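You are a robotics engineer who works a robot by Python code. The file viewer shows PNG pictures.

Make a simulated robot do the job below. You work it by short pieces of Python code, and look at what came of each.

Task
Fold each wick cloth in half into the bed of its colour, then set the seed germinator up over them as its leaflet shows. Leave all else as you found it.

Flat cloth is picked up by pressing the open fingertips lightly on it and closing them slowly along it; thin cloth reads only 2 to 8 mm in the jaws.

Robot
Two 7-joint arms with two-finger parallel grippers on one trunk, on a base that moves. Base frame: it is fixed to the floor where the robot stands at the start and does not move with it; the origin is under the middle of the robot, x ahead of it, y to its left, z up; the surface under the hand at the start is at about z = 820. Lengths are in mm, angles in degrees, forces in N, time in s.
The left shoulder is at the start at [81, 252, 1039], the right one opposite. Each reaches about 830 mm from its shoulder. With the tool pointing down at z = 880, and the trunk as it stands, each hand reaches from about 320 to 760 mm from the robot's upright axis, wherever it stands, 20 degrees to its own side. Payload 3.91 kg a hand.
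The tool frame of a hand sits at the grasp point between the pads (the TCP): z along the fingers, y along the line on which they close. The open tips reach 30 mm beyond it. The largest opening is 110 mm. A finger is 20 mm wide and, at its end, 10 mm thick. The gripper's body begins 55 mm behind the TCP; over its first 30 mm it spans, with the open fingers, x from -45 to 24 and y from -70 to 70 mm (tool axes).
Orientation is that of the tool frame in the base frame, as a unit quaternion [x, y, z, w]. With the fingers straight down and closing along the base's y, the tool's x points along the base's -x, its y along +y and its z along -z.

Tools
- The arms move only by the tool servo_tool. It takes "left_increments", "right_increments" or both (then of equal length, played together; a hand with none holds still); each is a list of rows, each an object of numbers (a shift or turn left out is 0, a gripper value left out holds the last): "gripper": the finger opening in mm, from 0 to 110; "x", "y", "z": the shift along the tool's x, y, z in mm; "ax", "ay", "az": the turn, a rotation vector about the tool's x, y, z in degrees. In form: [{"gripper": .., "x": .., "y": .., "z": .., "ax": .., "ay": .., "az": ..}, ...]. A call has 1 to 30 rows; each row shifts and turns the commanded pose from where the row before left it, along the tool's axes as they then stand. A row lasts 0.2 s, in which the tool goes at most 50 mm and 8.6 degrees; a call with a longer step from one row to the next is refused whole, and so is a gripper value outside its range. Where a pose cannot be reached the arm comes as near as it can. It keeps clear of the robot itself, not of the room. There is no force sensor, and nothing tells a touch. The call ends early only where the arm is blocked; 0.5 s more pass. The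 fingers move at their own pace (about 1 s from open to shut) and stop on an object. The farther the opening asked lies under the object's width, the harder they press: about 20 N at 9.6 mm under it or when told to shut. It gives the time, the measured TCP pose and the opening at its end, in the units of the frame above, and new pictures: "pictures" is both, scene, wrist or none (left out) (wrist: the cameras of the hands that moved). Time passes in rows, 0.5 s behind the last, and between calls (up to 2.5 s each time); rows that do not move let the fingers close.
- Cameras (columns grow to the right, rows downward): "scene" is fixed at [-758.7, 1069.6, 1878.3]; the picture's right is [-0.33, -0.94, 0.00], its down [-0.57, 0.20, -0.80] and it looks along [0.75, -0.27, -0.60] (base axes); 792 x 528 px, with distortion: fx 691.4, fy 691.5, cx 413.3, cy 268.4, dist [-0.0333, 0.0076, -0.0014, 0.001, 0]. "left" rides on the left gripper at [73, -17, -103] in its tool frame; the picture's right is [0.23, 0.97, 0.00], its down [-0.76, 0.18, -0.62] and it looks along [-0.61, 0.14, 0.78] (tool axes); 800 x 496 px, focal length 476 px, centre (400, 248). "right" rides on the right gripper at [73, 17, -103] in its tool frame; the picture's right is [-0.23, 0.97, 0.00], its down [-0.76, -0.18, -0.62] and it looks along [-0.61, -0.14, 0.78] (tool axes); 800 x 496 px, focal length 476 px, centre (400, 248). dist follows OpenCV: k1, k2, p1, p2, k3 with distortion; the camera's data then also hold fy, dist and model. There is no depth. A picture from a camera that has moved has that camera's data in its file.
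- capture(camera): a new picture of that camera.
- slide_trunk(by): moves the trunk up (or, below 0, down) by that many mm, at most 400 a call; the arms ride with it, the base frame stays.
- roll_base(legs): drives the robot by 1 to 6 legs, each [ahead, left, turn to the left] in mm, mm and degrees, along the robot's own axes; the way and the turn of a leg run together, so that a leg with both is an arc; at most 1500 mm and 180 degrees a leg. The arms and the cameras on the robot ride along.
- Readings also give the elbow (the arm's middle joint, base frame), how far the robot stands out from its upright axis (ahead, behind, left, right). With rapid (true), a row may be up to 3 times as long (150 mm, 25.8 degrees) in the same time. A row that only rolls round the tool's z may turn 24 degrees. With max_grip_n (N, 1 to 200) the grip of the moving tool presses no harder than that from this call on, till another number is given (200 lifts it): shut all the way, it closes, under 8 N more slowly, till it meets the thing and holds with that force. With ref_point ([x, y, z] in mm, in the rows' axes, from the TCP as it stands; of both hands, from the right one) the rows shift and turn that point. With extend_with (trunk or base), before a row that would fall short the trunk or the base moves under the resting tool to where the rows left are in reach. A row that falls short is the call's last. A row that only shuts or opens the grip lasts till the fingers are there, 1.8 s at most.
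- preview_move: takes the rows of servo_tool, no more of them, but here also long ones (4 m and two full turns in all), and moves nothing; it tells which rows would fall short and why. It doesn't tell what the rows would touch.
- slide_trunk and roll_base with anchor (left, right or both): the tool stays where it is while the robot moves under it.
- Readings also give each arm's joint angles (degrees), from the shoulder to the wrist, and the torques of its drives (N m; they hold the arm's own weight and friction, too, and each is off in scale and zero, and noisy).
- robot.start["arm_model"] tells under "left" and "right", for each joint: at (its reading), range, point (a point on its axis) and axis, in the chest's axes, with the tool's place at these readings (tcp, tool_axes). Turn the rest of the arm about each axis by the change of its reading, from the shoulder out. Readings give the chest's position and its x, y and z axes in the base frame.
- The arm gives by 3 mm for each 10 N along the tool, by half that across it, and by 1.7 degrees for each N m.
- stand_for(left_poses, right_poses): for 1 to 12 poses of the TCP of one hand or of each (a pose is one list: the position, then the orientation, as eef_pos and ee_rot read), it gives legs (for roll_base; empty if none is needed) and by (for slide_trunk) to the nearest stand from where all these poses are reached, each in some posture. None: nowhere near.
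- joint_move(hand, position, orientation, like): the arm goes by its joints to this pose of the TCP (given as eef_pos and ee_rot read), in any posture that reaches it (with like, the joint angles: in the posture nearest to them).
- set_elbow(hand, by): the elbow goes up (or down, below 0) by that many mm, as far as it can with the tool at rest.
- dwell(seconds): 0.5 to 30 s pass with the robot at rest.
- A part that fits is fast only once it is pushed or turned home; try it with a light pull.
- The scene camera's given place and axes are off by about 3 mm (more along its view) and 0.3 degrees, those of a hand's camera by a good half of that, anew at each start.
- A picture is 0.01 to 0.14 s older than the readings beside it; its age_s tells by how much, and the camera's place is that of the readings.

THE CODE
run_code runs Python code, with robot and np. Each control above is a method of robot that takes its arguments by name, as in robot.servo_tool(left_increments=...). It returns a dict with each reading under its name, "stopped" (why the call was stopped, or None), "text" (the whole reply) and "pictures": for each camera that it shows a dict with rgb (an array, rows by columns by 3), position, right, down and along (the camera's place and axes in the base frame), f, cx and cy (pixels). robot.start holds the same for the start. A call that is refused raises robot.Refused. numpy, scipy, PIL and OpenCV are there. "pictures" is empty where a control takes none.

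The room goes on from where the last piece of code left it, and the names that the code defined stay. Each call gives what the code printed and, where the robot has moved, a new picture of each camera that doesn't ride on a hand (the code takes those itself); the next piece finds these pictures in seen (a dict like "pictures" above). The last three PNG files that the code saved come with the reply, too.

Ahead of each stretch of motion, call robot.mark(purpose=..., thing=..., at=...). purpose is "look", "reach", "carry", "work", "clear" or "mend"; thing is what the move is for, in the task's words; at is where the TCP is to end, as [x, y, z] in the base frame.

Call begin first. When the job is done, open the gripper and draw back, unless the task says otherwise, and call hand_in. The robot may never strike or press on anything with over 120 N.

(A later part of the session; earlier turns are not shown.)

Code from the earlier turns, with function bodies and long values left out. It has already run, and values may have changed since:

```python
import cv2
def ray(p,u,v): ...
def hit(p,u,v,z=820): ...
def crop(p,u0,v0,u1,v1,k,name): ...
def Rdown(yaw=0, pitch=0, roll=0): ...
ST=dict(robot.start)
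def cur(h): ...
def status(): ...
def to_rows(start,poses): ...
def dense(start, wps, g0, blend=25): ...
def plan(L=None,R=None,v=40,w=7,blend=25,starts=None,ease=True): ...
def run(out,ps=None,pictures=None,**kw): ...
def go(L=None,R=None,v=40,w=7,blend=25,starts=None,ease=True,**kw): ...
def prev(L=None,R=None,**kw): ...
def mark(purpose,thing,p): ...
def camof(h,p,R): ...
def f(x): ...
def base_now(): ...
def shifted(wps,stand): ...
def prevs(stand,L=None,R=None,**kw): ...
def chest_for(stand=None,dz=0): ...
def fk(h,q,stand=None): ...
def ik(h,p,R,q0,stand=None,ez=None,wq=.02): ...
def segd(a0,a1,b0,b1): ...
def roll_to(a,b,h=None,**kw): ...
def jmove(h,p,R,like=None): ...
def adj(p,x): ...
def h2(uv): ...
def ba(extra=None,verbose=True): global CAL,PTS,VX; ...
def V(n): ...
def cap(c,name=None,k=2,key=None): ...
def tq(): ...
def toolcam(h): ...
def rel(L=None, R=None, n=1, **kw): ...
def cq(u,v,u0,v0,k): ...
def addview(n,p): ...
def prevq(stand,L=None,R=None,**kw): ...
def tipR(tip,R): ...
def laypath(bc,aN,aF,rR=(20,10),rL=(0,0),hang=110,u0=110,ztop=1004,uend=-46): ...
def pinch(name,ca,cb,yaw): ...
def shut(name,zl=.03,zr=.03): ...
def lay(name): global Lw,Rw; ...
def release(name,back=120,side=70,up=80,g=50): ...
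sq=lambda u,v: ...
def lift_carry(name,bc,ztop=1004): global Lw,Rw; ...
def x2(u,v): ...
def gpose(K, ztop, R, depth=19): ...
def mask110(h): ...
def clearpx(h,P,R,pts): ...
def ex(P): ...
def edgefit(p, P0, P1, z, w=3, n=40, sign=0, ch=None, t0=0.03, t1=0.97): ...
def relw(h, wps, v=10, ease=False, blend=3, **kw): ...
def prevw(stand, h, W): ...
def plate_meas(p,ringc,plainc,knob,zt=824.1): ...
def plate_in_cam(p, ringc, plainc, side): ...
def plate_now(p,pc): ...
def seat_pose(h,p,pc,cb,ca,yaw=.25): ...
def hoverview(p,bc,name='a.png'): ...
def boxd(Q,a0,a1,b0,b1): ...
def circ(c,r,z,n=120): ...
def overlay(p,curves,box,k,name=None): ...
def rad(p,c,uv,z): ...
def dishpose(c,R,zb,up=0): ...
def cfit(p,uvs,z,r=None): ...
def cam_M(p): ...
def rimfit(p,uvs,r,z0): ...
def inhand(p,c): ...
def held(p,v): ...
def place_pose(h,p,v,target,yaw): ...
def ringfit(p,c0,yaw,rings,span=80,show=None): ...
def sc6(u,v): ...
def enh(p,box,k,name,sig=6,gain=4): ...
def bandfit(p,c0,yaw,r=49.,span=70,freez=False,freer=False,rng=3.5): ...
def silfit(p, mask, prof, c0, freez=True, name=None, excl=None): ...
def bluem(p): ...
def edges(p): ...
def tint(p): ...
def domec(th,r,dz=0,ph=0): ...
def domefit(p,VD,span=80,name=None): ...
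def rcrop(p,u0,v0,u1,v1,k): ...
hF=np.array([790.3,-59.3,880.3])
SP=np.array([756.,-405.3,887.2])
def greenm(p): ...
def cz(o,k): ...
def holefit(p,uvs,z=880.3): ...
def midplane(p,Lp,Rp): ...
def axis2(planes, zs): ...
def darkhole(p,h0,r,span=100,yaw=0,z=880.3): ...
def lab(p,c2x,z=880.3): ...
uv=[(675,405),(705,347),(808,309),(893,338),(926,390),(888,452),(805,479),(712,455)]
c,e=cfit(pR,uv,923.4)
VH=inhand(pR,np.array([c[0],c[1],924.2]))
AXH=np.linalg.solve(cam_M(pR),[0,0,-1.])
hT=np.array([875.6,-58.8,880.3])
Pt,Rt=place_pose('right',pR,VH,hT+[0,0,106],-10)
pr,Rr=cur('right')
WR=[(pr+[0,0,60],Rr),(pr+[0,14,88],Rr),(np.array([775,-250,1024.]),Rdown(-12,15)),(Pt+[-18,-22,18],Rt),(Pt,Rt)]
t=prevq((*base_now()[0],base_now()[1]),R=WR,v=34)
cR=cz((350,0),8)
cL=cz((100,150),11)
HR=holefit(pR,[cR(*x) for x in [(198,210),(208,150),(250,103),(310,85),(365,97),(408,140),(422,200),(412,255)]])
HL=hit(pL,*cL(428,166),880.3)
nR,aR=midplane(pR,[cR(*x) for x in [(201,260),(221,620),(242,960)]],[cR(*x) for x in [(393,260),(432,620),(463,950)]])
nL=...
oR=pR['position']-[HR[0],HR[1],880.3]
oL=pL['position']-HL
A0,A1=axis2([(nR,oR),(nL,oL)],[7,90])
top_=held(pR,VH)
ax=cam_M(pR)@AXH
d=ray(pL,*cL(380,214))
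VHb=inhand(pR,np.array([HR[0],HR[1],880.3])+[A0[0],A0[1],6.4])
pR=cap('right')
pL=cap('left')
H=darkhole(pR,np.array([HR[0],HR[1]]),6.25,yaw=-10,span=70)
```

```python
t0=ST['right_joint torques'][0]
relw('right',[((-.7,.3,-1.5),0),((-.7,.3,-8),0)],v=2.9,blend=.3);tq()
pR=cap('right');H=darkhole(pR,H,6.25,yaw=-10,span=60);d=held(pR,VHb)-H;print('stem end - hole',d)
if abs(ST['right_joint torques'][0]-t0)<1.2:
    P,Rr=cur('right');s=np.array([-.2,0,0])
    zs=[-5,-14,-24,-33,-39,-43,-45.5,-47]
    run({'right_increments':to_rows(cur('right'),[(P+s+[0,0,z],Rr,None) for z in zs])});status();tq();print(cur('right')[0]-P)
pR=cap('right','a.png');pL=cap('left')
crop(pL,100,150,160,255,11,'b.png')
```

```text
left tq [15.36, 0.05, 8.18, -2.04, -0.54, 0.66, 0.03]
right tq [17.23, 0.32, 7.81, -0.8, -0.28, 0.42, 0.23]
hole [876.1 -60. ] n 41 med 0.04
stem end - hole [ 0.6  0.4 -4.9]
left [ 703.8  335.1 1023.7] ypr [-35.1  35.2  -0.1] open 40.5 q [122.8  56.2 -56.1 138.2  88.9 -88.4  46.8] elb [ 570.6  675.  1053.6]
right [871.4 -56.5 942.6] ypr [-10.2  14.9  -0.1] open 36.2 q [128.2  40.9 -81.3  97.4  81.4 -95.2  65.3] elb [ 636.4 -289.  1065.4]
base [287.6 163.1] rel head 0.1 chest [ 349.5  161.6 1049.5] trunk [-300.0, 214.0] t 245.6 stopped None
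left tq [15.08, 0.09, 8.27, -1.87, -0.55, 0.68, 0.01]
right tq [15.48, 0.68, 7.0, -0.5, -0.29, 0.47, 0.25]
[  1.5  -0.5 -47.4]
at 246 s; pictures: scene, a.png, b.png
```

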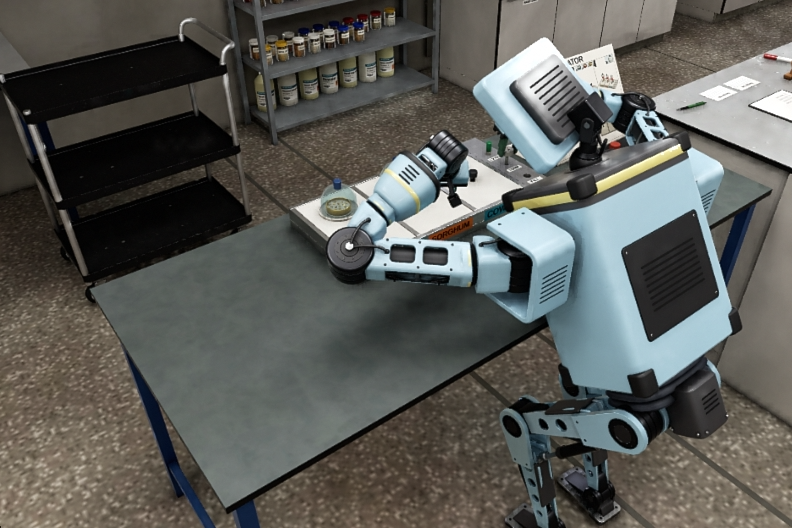

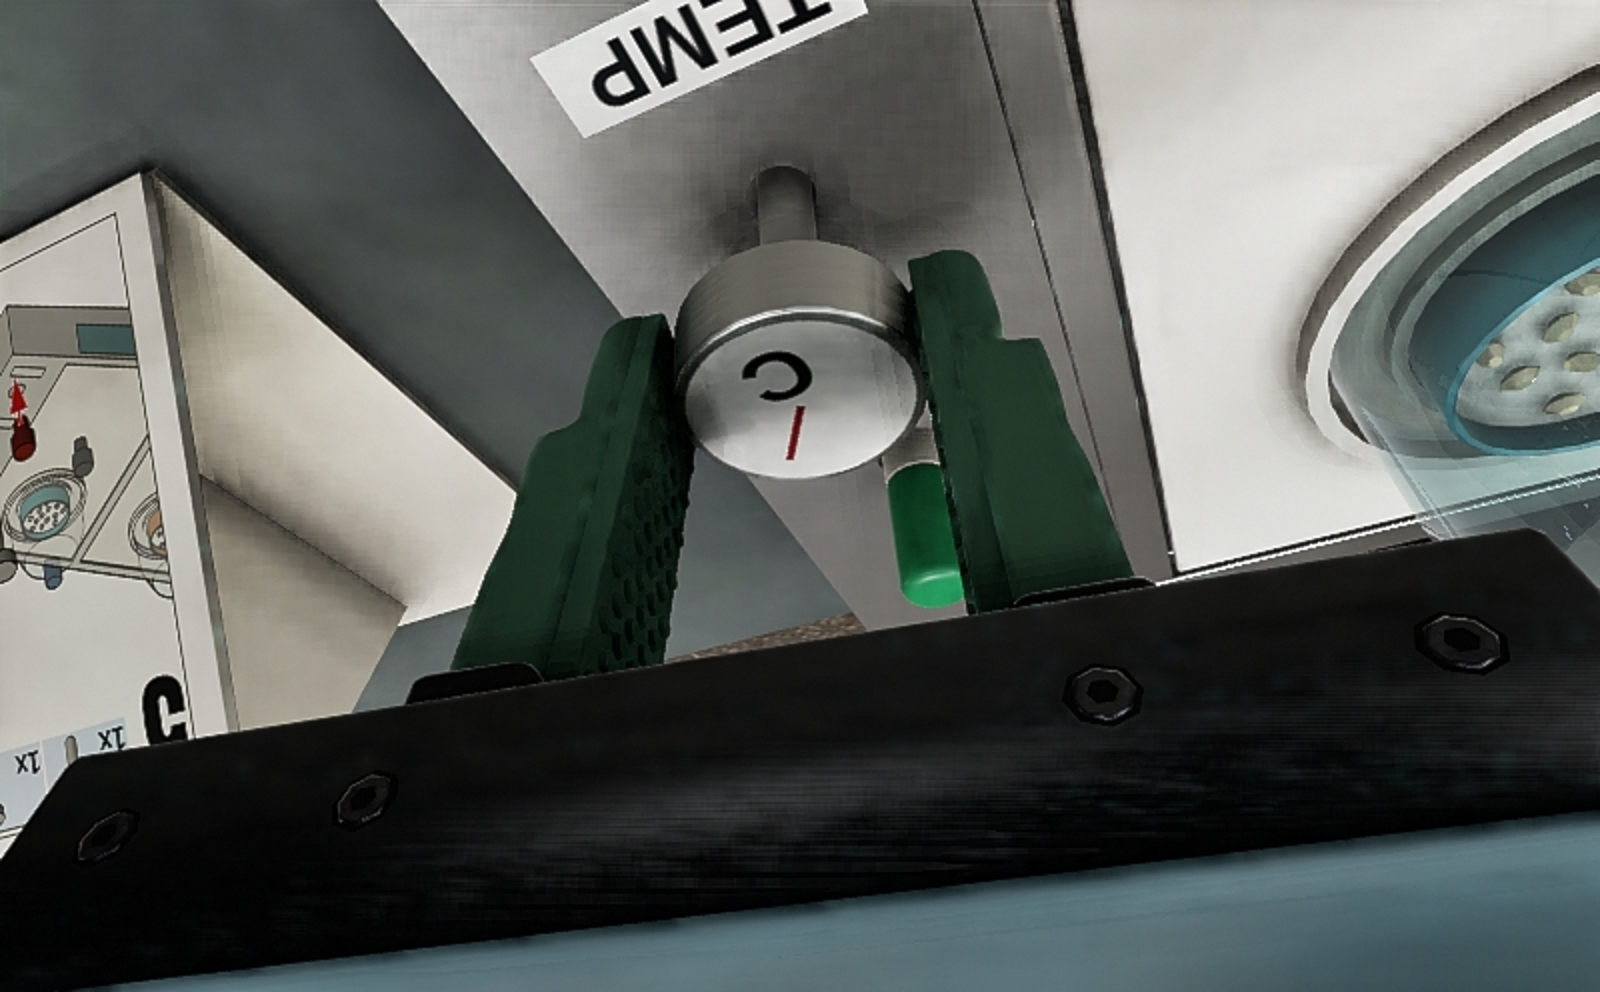

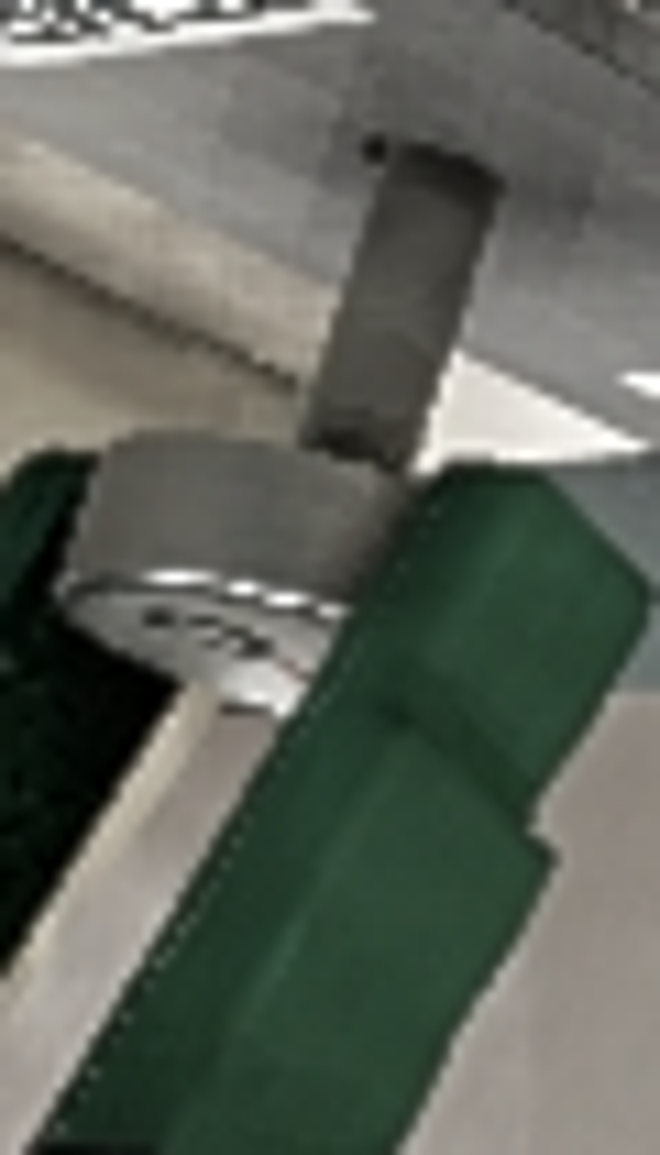

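```python
cs=[(529,60),(584,138),(867,12)]
print(lab(pR,cs).round(1).tolist())
mark('work','thermometer',cur('right')[0]+[0,0,-2])
relw('right',[((0,0,-5),0)],v=2.6);tq();print(cur('right')[0])
pR=cap('right','a.png');print(lab(pR,cs).round(1).tolist())
```

```text
[[264.29998779296875, 29.100000381469727], [291.8999938964844, 68.69999694824219], [433.70001220703125, 5.5]]
left tq [14.69, 0.35, 8.19, -1.93, -0.58, 0.65, 0.04]
right tq [11.52, 0.48, 4.21, -0.27, 0.2, 0.39, 0.28]
[869.9 -57.5 943. ]
[[264.6000061035156, 30.299999237060547], [292.29998779296875, 69.69999694824219], [434.0, 6.300000190734863]]
at 246 s; pictures: scene, a.png
```

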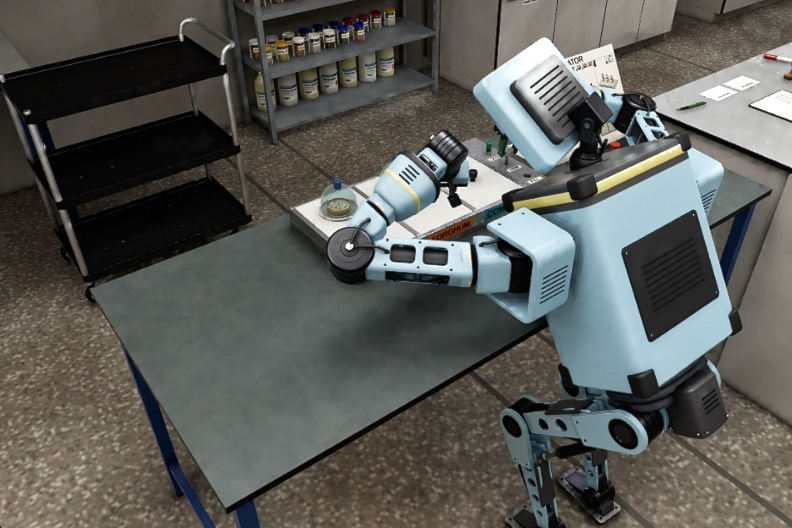

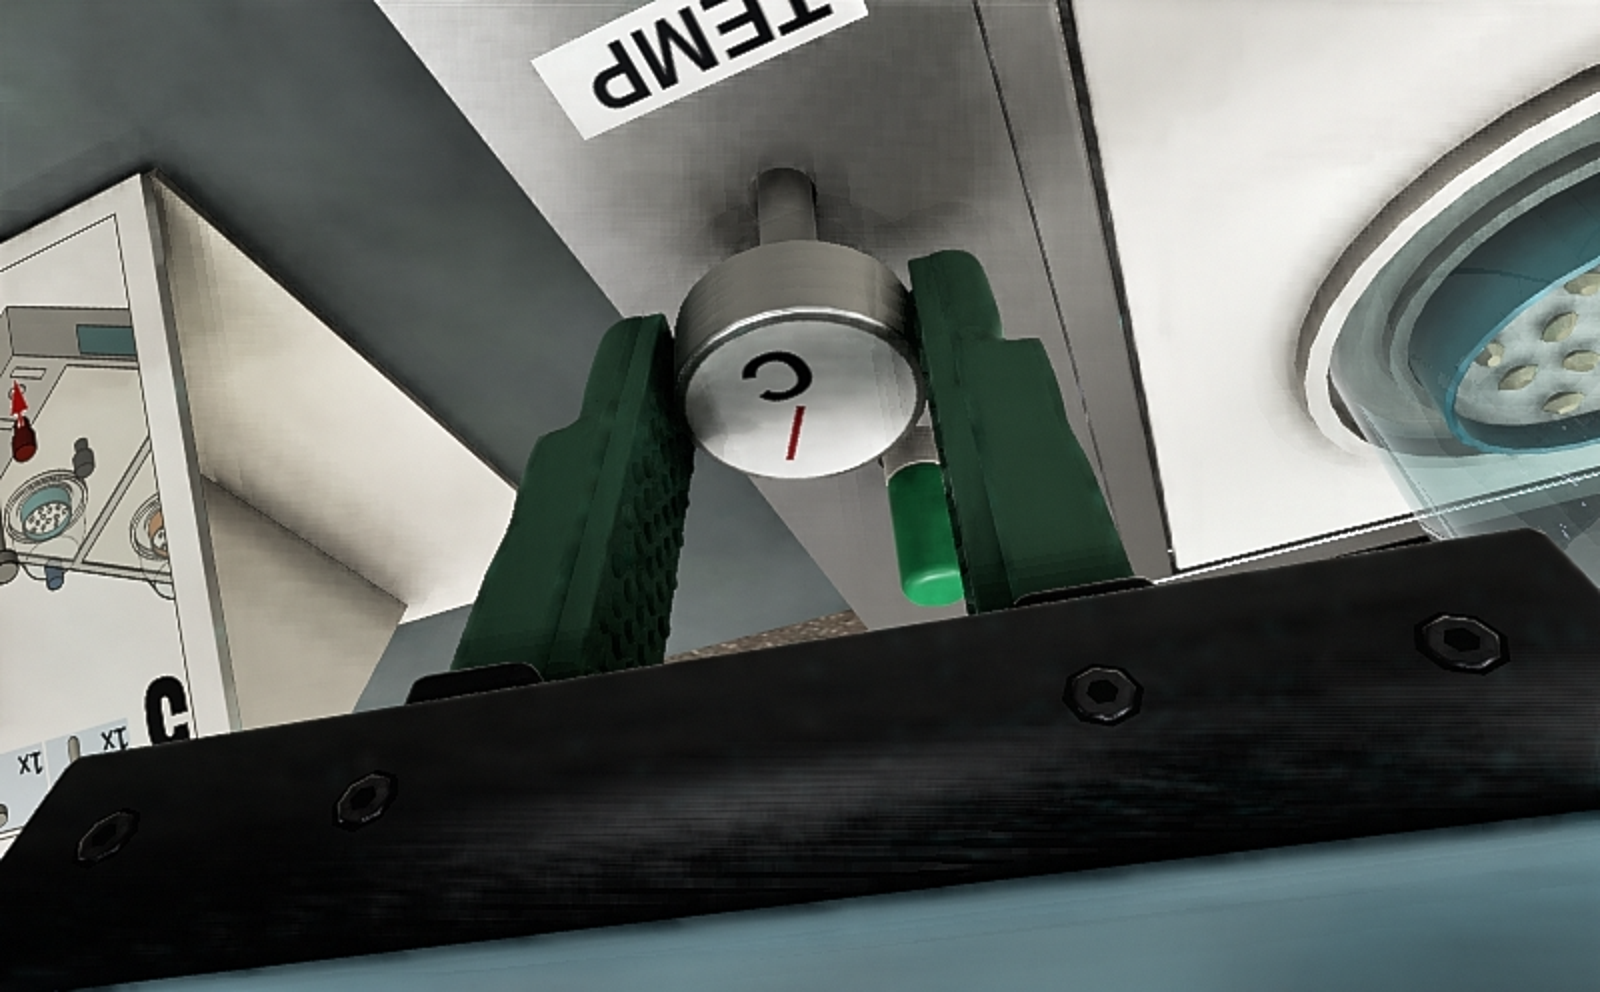

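```python
pr,Rr=cur('right')
RT3=Rdown(-10,15)
hv=gpose(SP,SP[2],RT3,10.5)+[0,0,24]-RT3[:,2]*10;print(hv)
mark('clear','thermometer',pr+[0,0,30])
run({'right_increments':to_rows(cur('right'),[(pr+[0,0,5],Rr,24),(pr+[0,0,5],Rr,54)])})
pR=cap('right','b.png');print(ST['right_opening'])
pr,Rr=cur('right')
WR=[(pr+[0,0,24],Rr,54),(pr+[-35,-25,45],Rr,54),(np.array([775,-220,980.]),RT3,54),(hv+[0,35,25],RT3,52),(hv,RT3,52)]
t=prevq((*base_now()[0],base_now()[1]),R=WR);print(t)
if ST['right_opening']>48 and 'every row' in t:
    mark('reach','stopper',hv)
    go(R=WR);status()
    pL=cap('left','c.png');pR=cap('right','a.png')
```

```text
[ 746.7 -403.7  939.3]
54.4
12 rows: every row is in reach
left [ 703.3  334.  1024.3] ypr [-35.1  35.2  -0.1] open 40.5 q [122.9  56.2 -56.  138.2  88.9 -88.4  46.9] elb [ 573.3  677.  1053.2]
right [ 747.8 -405.   939.9] ypr [-9.9 14.7  0.2] open 52.8 q [121.8  88.6 -73.1  99.1  87.4 -90.9  20. ] elb [ 404.5 -423.6 1046.9]
base [287.6 163.1] rel head 0.1 chest [ 348.9  161.9 1048.5] trunk [-300.0, 214.0] t 249.8 stopped None
at 250 s; pictures: scene, b.png, c.png, a.png
```

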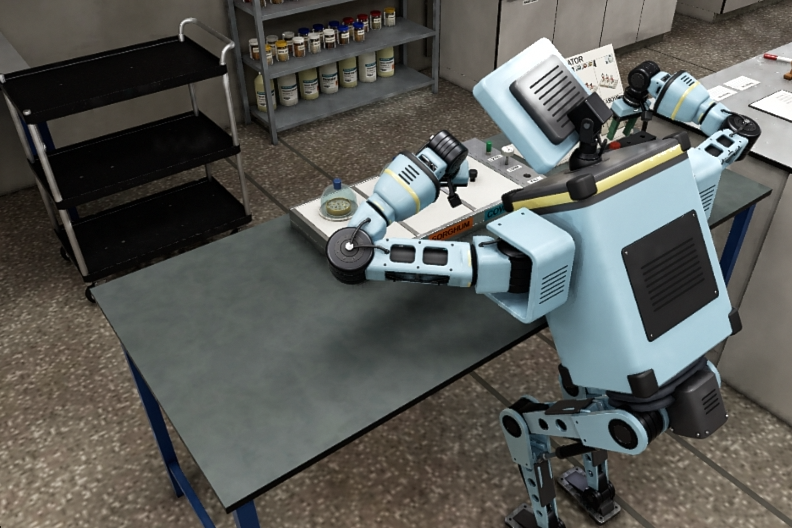

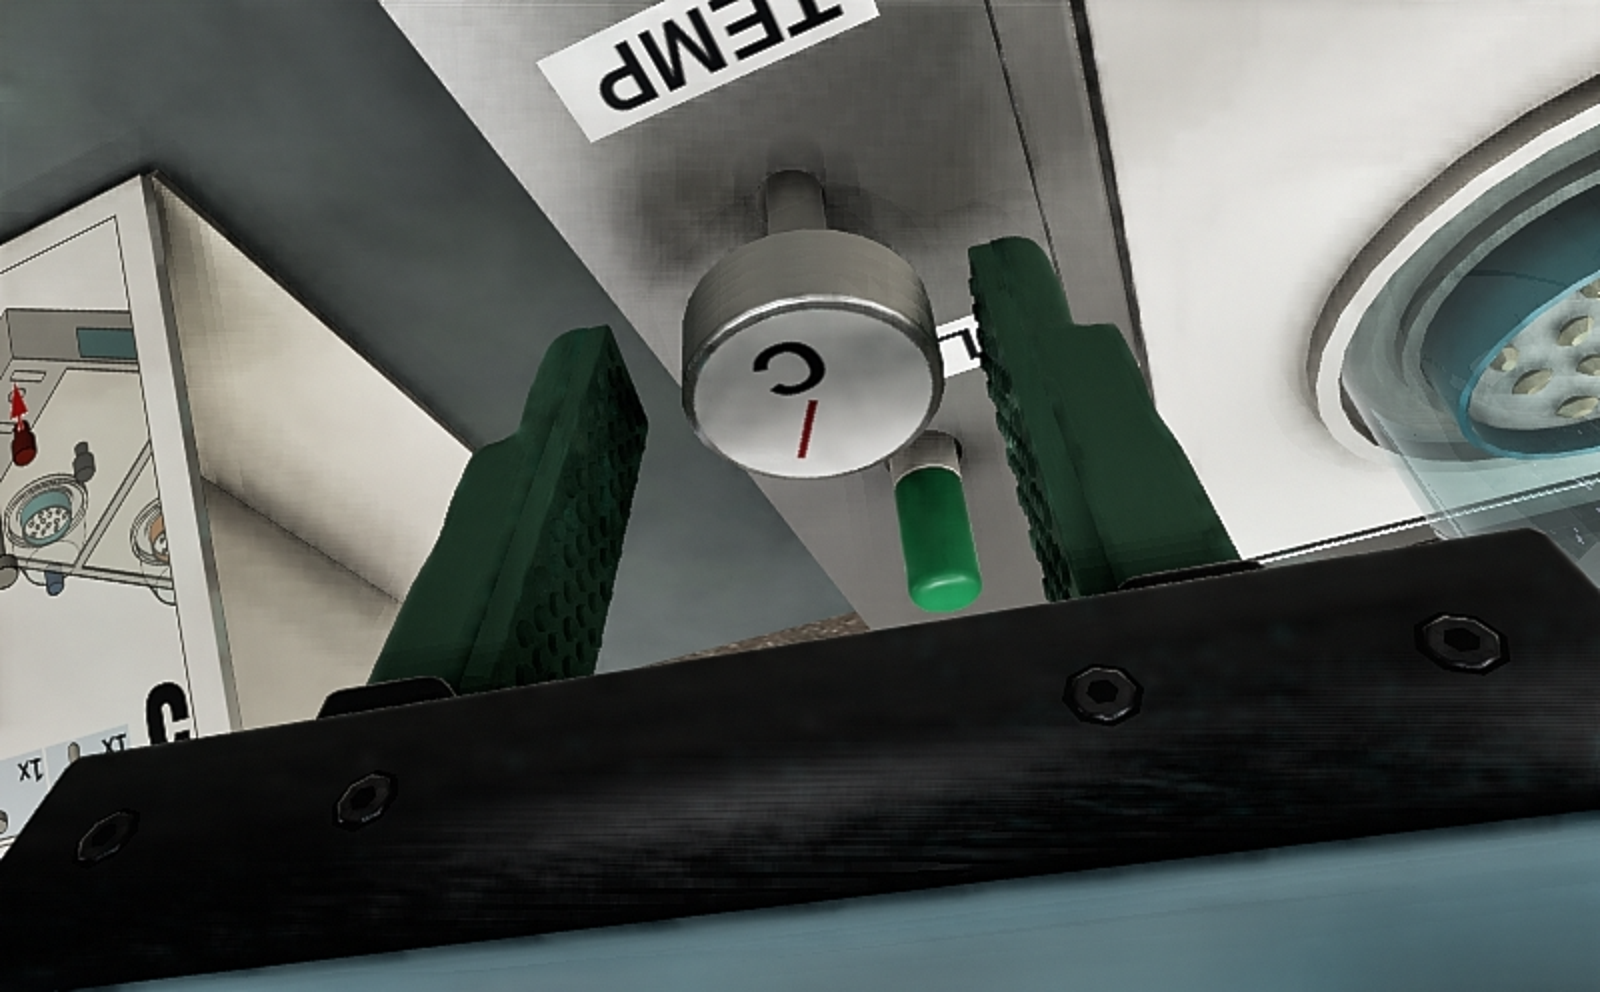

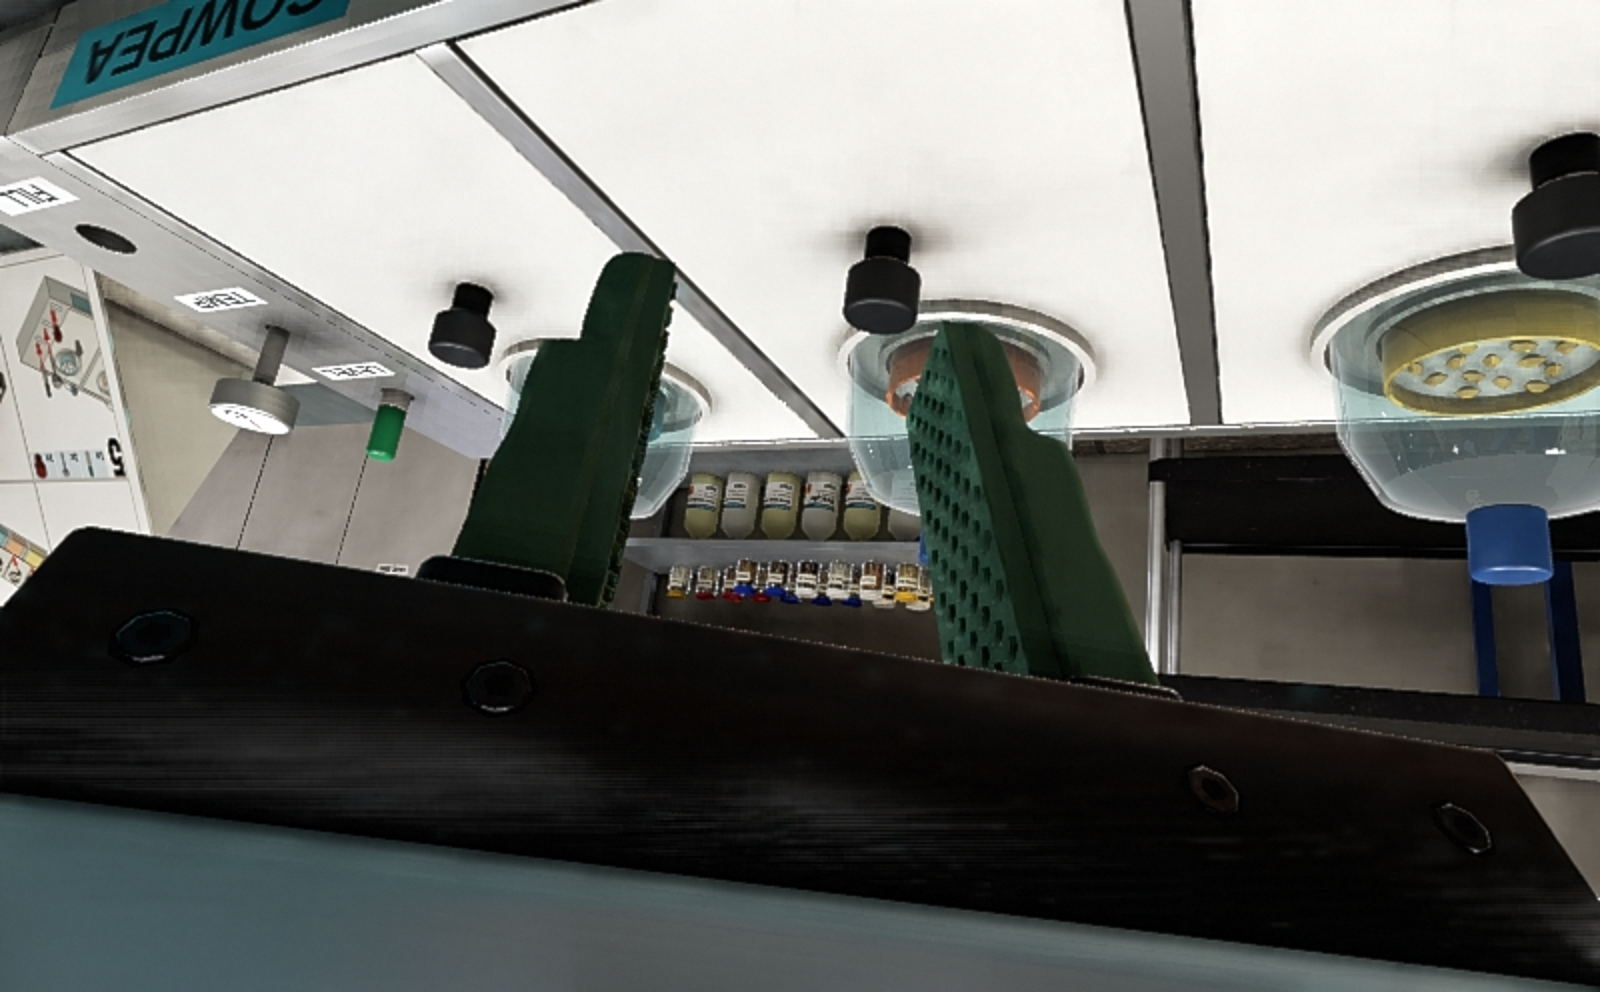

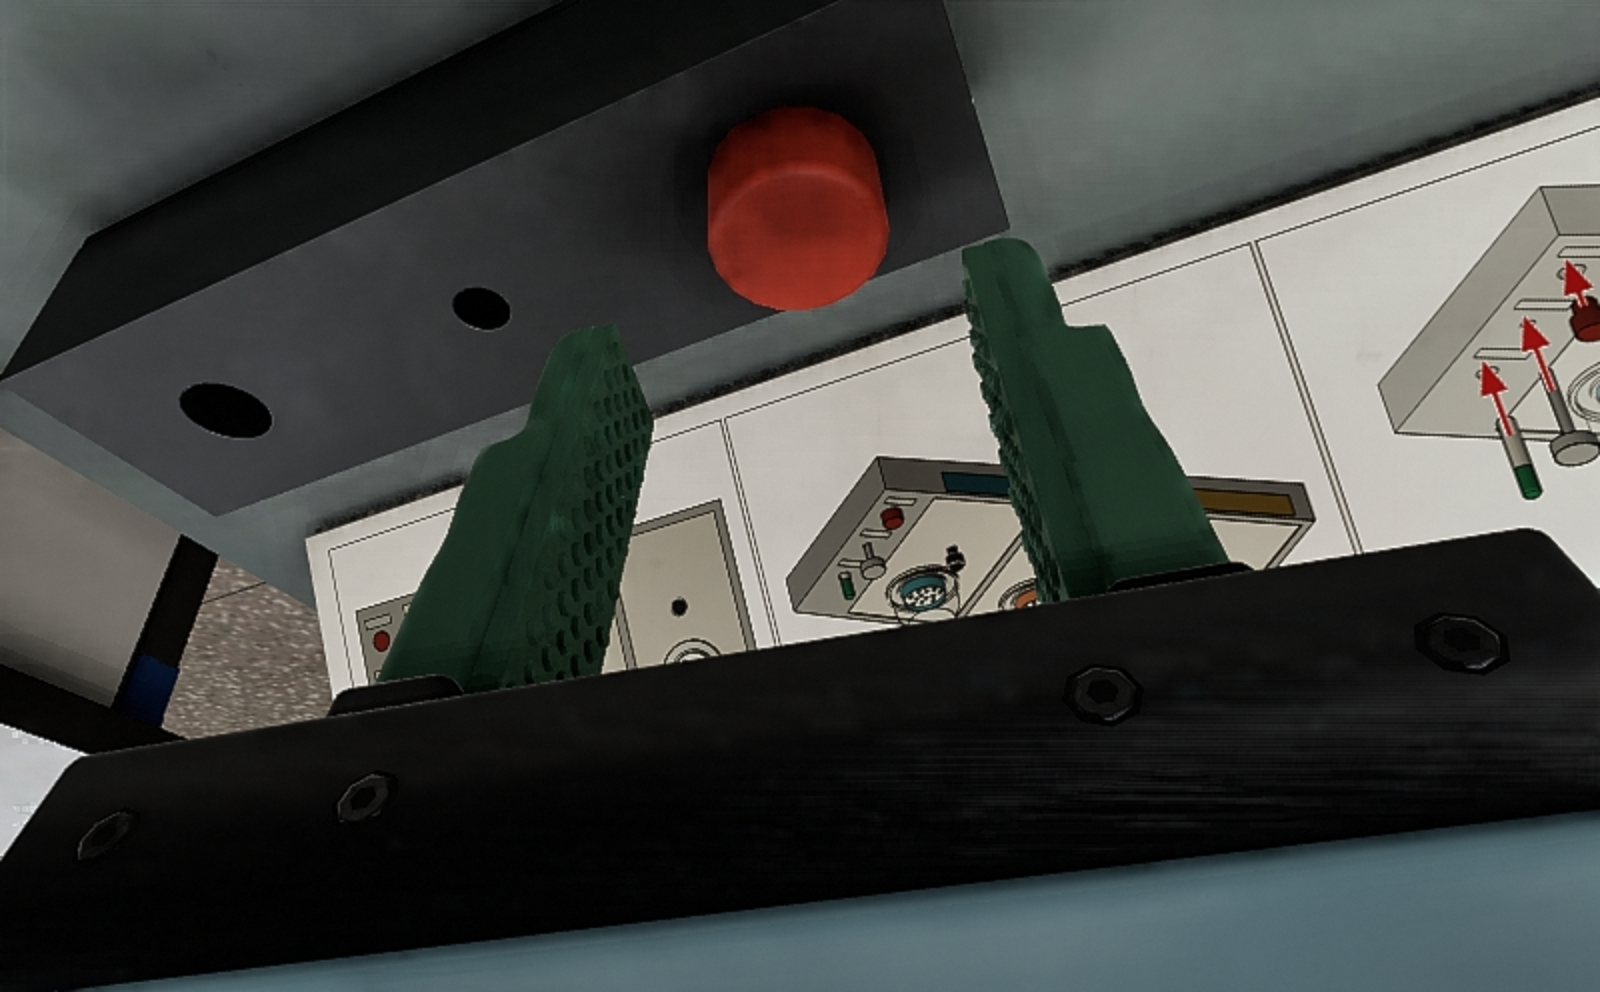

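```python
RSa=pR
def redm(p):
    r_,g_,b_=[p['rgb'][...,i].astype(float) for i in range(3)]
    return cv2.morphologyEx(((r_>g_*1.6+12)&(r_>b_*1.6+12)).astype(np.uint8),cv2.MORPH_CLOSE,np.ones((3,3)))>0
SPp=[(14.5,0),(15.6,-.5),(16,-1.5),(16,-16)]
K=silfit(pR,redm(pR),SPp,SP,True);K_=silfit(pR,redm(pR),SPp,SP,False,name='a.png')
h1=hit(pR,*h2((226,410)),871);h2_=hit(pR,*h2((482,308)),871);print(h1,h2_,2*h2_-h1,np.linalg.norm(h1-h2_))
```

```text
sil [ 754.6 -405.4  889.5] med px 0.24
sil [ 755.9 -405.8  887.2] med px 0.6
[ 755.9 -544.8  871. ] [ 755.8 -475.2  871. ] [ 755.6 -405.6  871. ] 69.6265290789533
at 250 s; pictures: a.png
```

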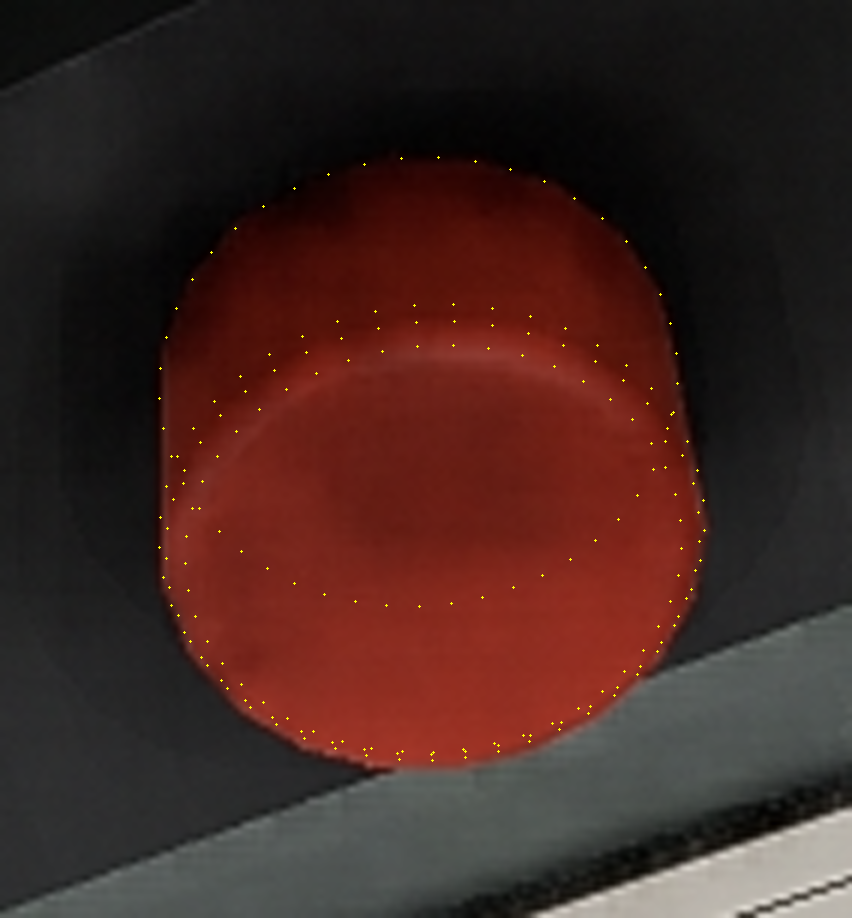

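```python
SP=np.array([755.7,-405.7,888.7])
g=gpose(SP,SP[2],RT3,11.5);print(g)
mark('reach','stopper',g)
go(R=[(g+[0,0,14],RT3,48),(g,RT3,44)],v=14,blend=3)
run(dict(right_increments=[dict(gripper=18)]))
status();tq()
pR=cap('right','b.png');RSc=pR
SPp=[(14.5,0),(15.6,-.5),(16,-1.5),(16,-17.7)]
K=silfit(pR,redm(pR),SPp,SP,False,name='a.png',excl=lambda c:(c[:,0]<356)|(c[:,0]>442))
```

```text
[ 749.2 -404.6  906.2]
left [ 703.3  333.9 1024.3] ypr [-35.1  35.2  -0.1] open 40.5 q [122.9  56.2 -56.  138.2  89.  -88.4  46.9] elb [ 573.3  677.  1053.2]
right [ 749.7 -401.8  907.6] ypr [-9.7 15.4 -0.3] open 30.1 q [117.9  90.1 -75.2 101.3  86.  -84.6  21.1] elb [ 393.7 -425.8 1042.5]
base [287.6 163.1] rel head 0.1 chest [ 348.9  161.8 1048.5] trunk [-300.0, 214.0] t 251.8 stopped None
left tq [15.33, 0.3, 8.29, -1.97, -0.52, 0.68, 0.03]
right tq [7.74, 2.43, 7.99, -0.4, -0.13, 0.5, 0.23]
sil [ 756.7 -405.1  888.7] med px 0.98
at 252 s; pictures: scene, b.png, a.png
```

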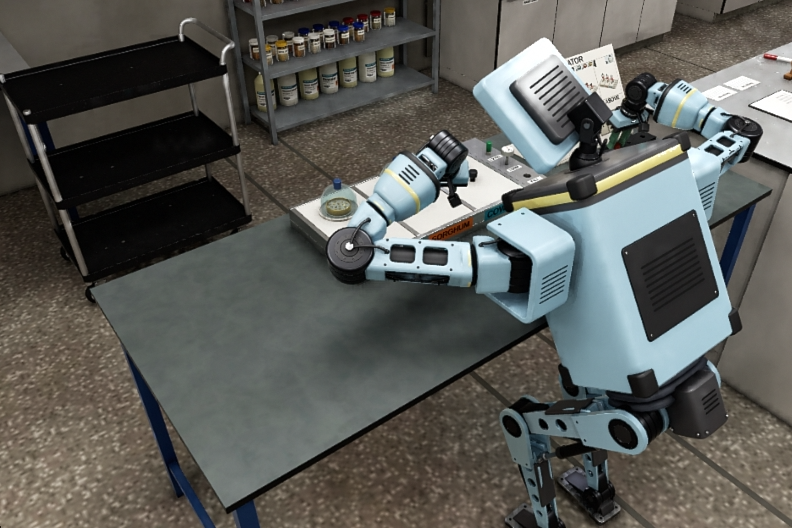

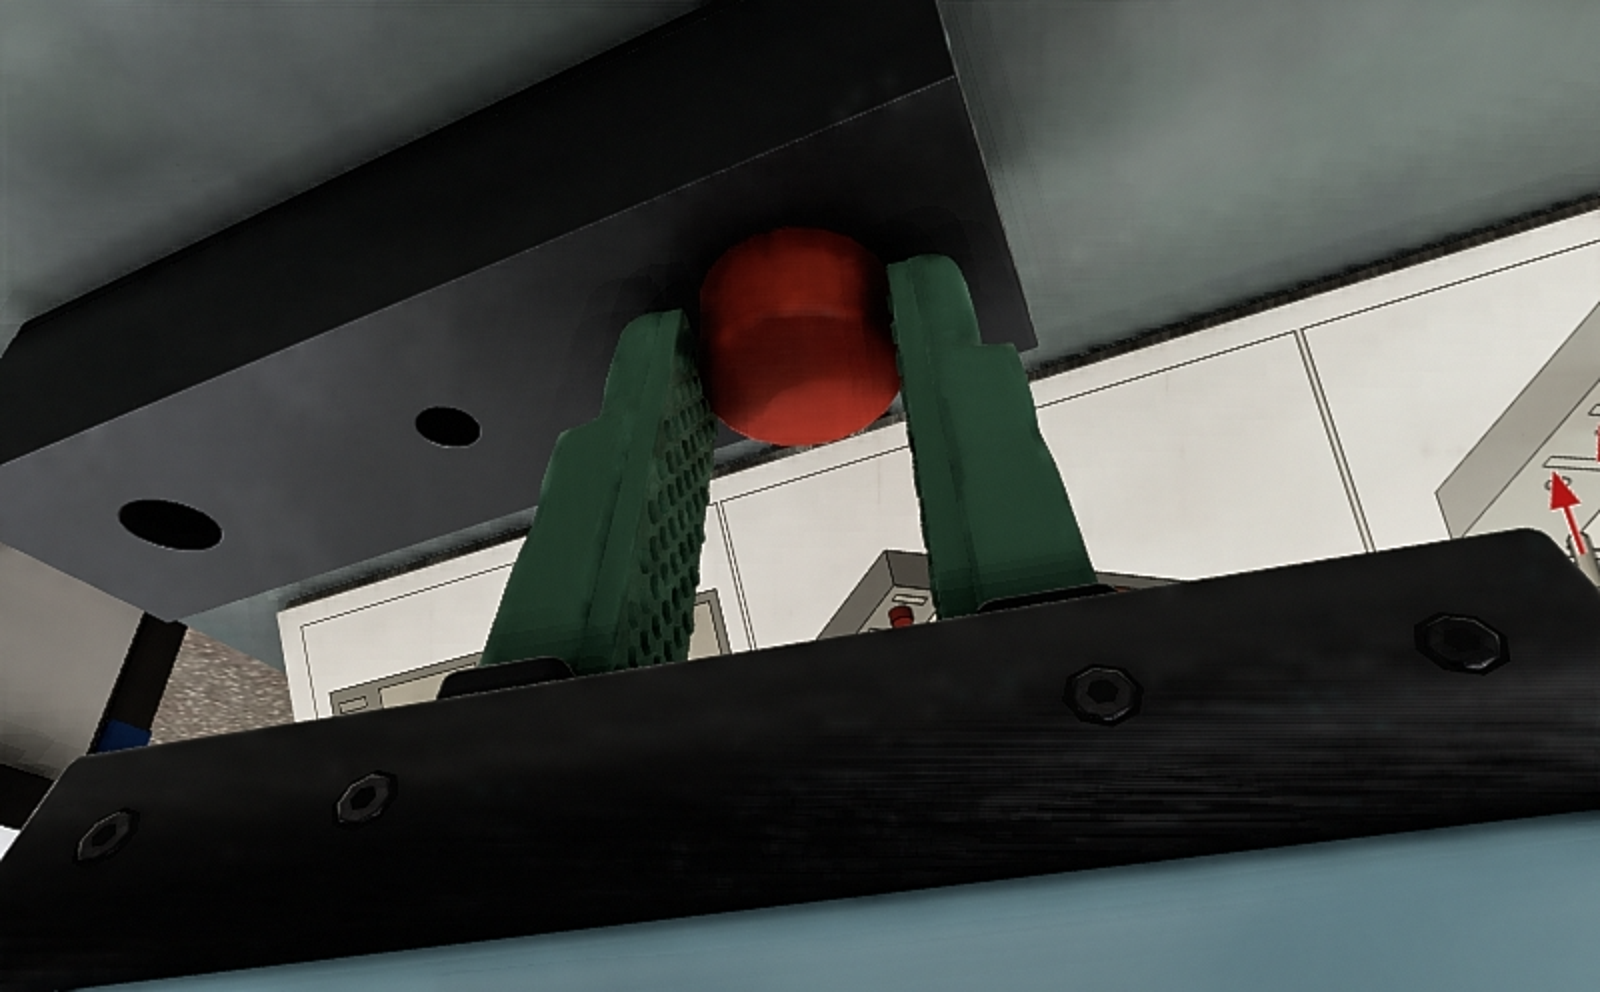

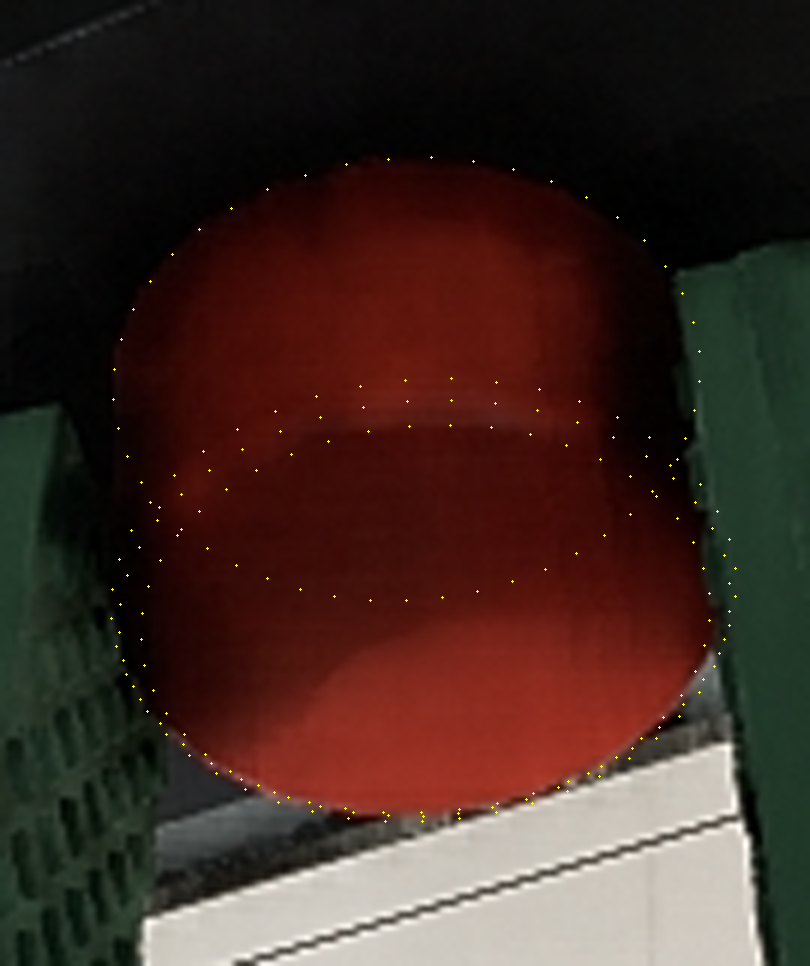

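```python
VS=inhand(pR,np.array([756.8,-405.1,870.8]))   # middle of the head's underside
Pt,Rt=place_pose('right',pR,VS,hF+[0,0,35],-4);print(Pt)
pr,Rr=cur('right')
WR=[(pr+[0,0,40],Rr),(pr+[0,16,62],Rr),(Pt+[-4,-40,17],Rt),(Pt,Rt)]
t=prevq((*base_now()[0],base_now()[1]),R=WR,v=32);print(t)
if 'every row' in t:
    mark('carry','stopper',Pt-[0,0,35])
    out,ps=plan(R=WR,v=32,blend=10)
    print([np.round(p[0]-pr,1).tolist() for p in ps['right'][:4]])
    run(out,ps);status();tq()
    pR=cap('right','c.png');pL=cap('left')
    crop(pR,340,20,460,170,7,'a.png');crop(pL,10,105,80,180,14,'b.png')
```

```text
[782.9 -56.7 952.1]
14 rows: every row is in reach
[[0.0, 0.0, 15.6], [0.0, 4.4, 45.9], [1.3, 28.8, 62.0], [4.4, 59.8, 61.9]]
left [ 703.2  333.7 1024.3] ypr [-35.1  35.2  -0.1] open 40.5 q [123.4  56.5 -56.9 138.2  88.9 -87.8  46.9] elb [ 567.   677.1 1055.6]
right [784.5 -57.6 952.3] ypr [-4.4 15.  -0.3] open 30.1 q [129.1  49.6 -78.8 117.8  85.8 -97.5  71.4] elb [ 603.1 -326.2 1068. ]
base [287.6 163.1] rel head 0.1 chest [ 348.7  161.8 1049.3] trunk [-300.0, 214.0] t 255.1 stopped None
left tq [14.77, 0.59, 8.44, -1.99, -0.53, 0.72, 0.02]
right tq [14.21, -0.08, 7.41, -1.14, -0.29, 0.44, 0.23]
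at 255 s; pictures: scene, c.png, a.png, b.png
```

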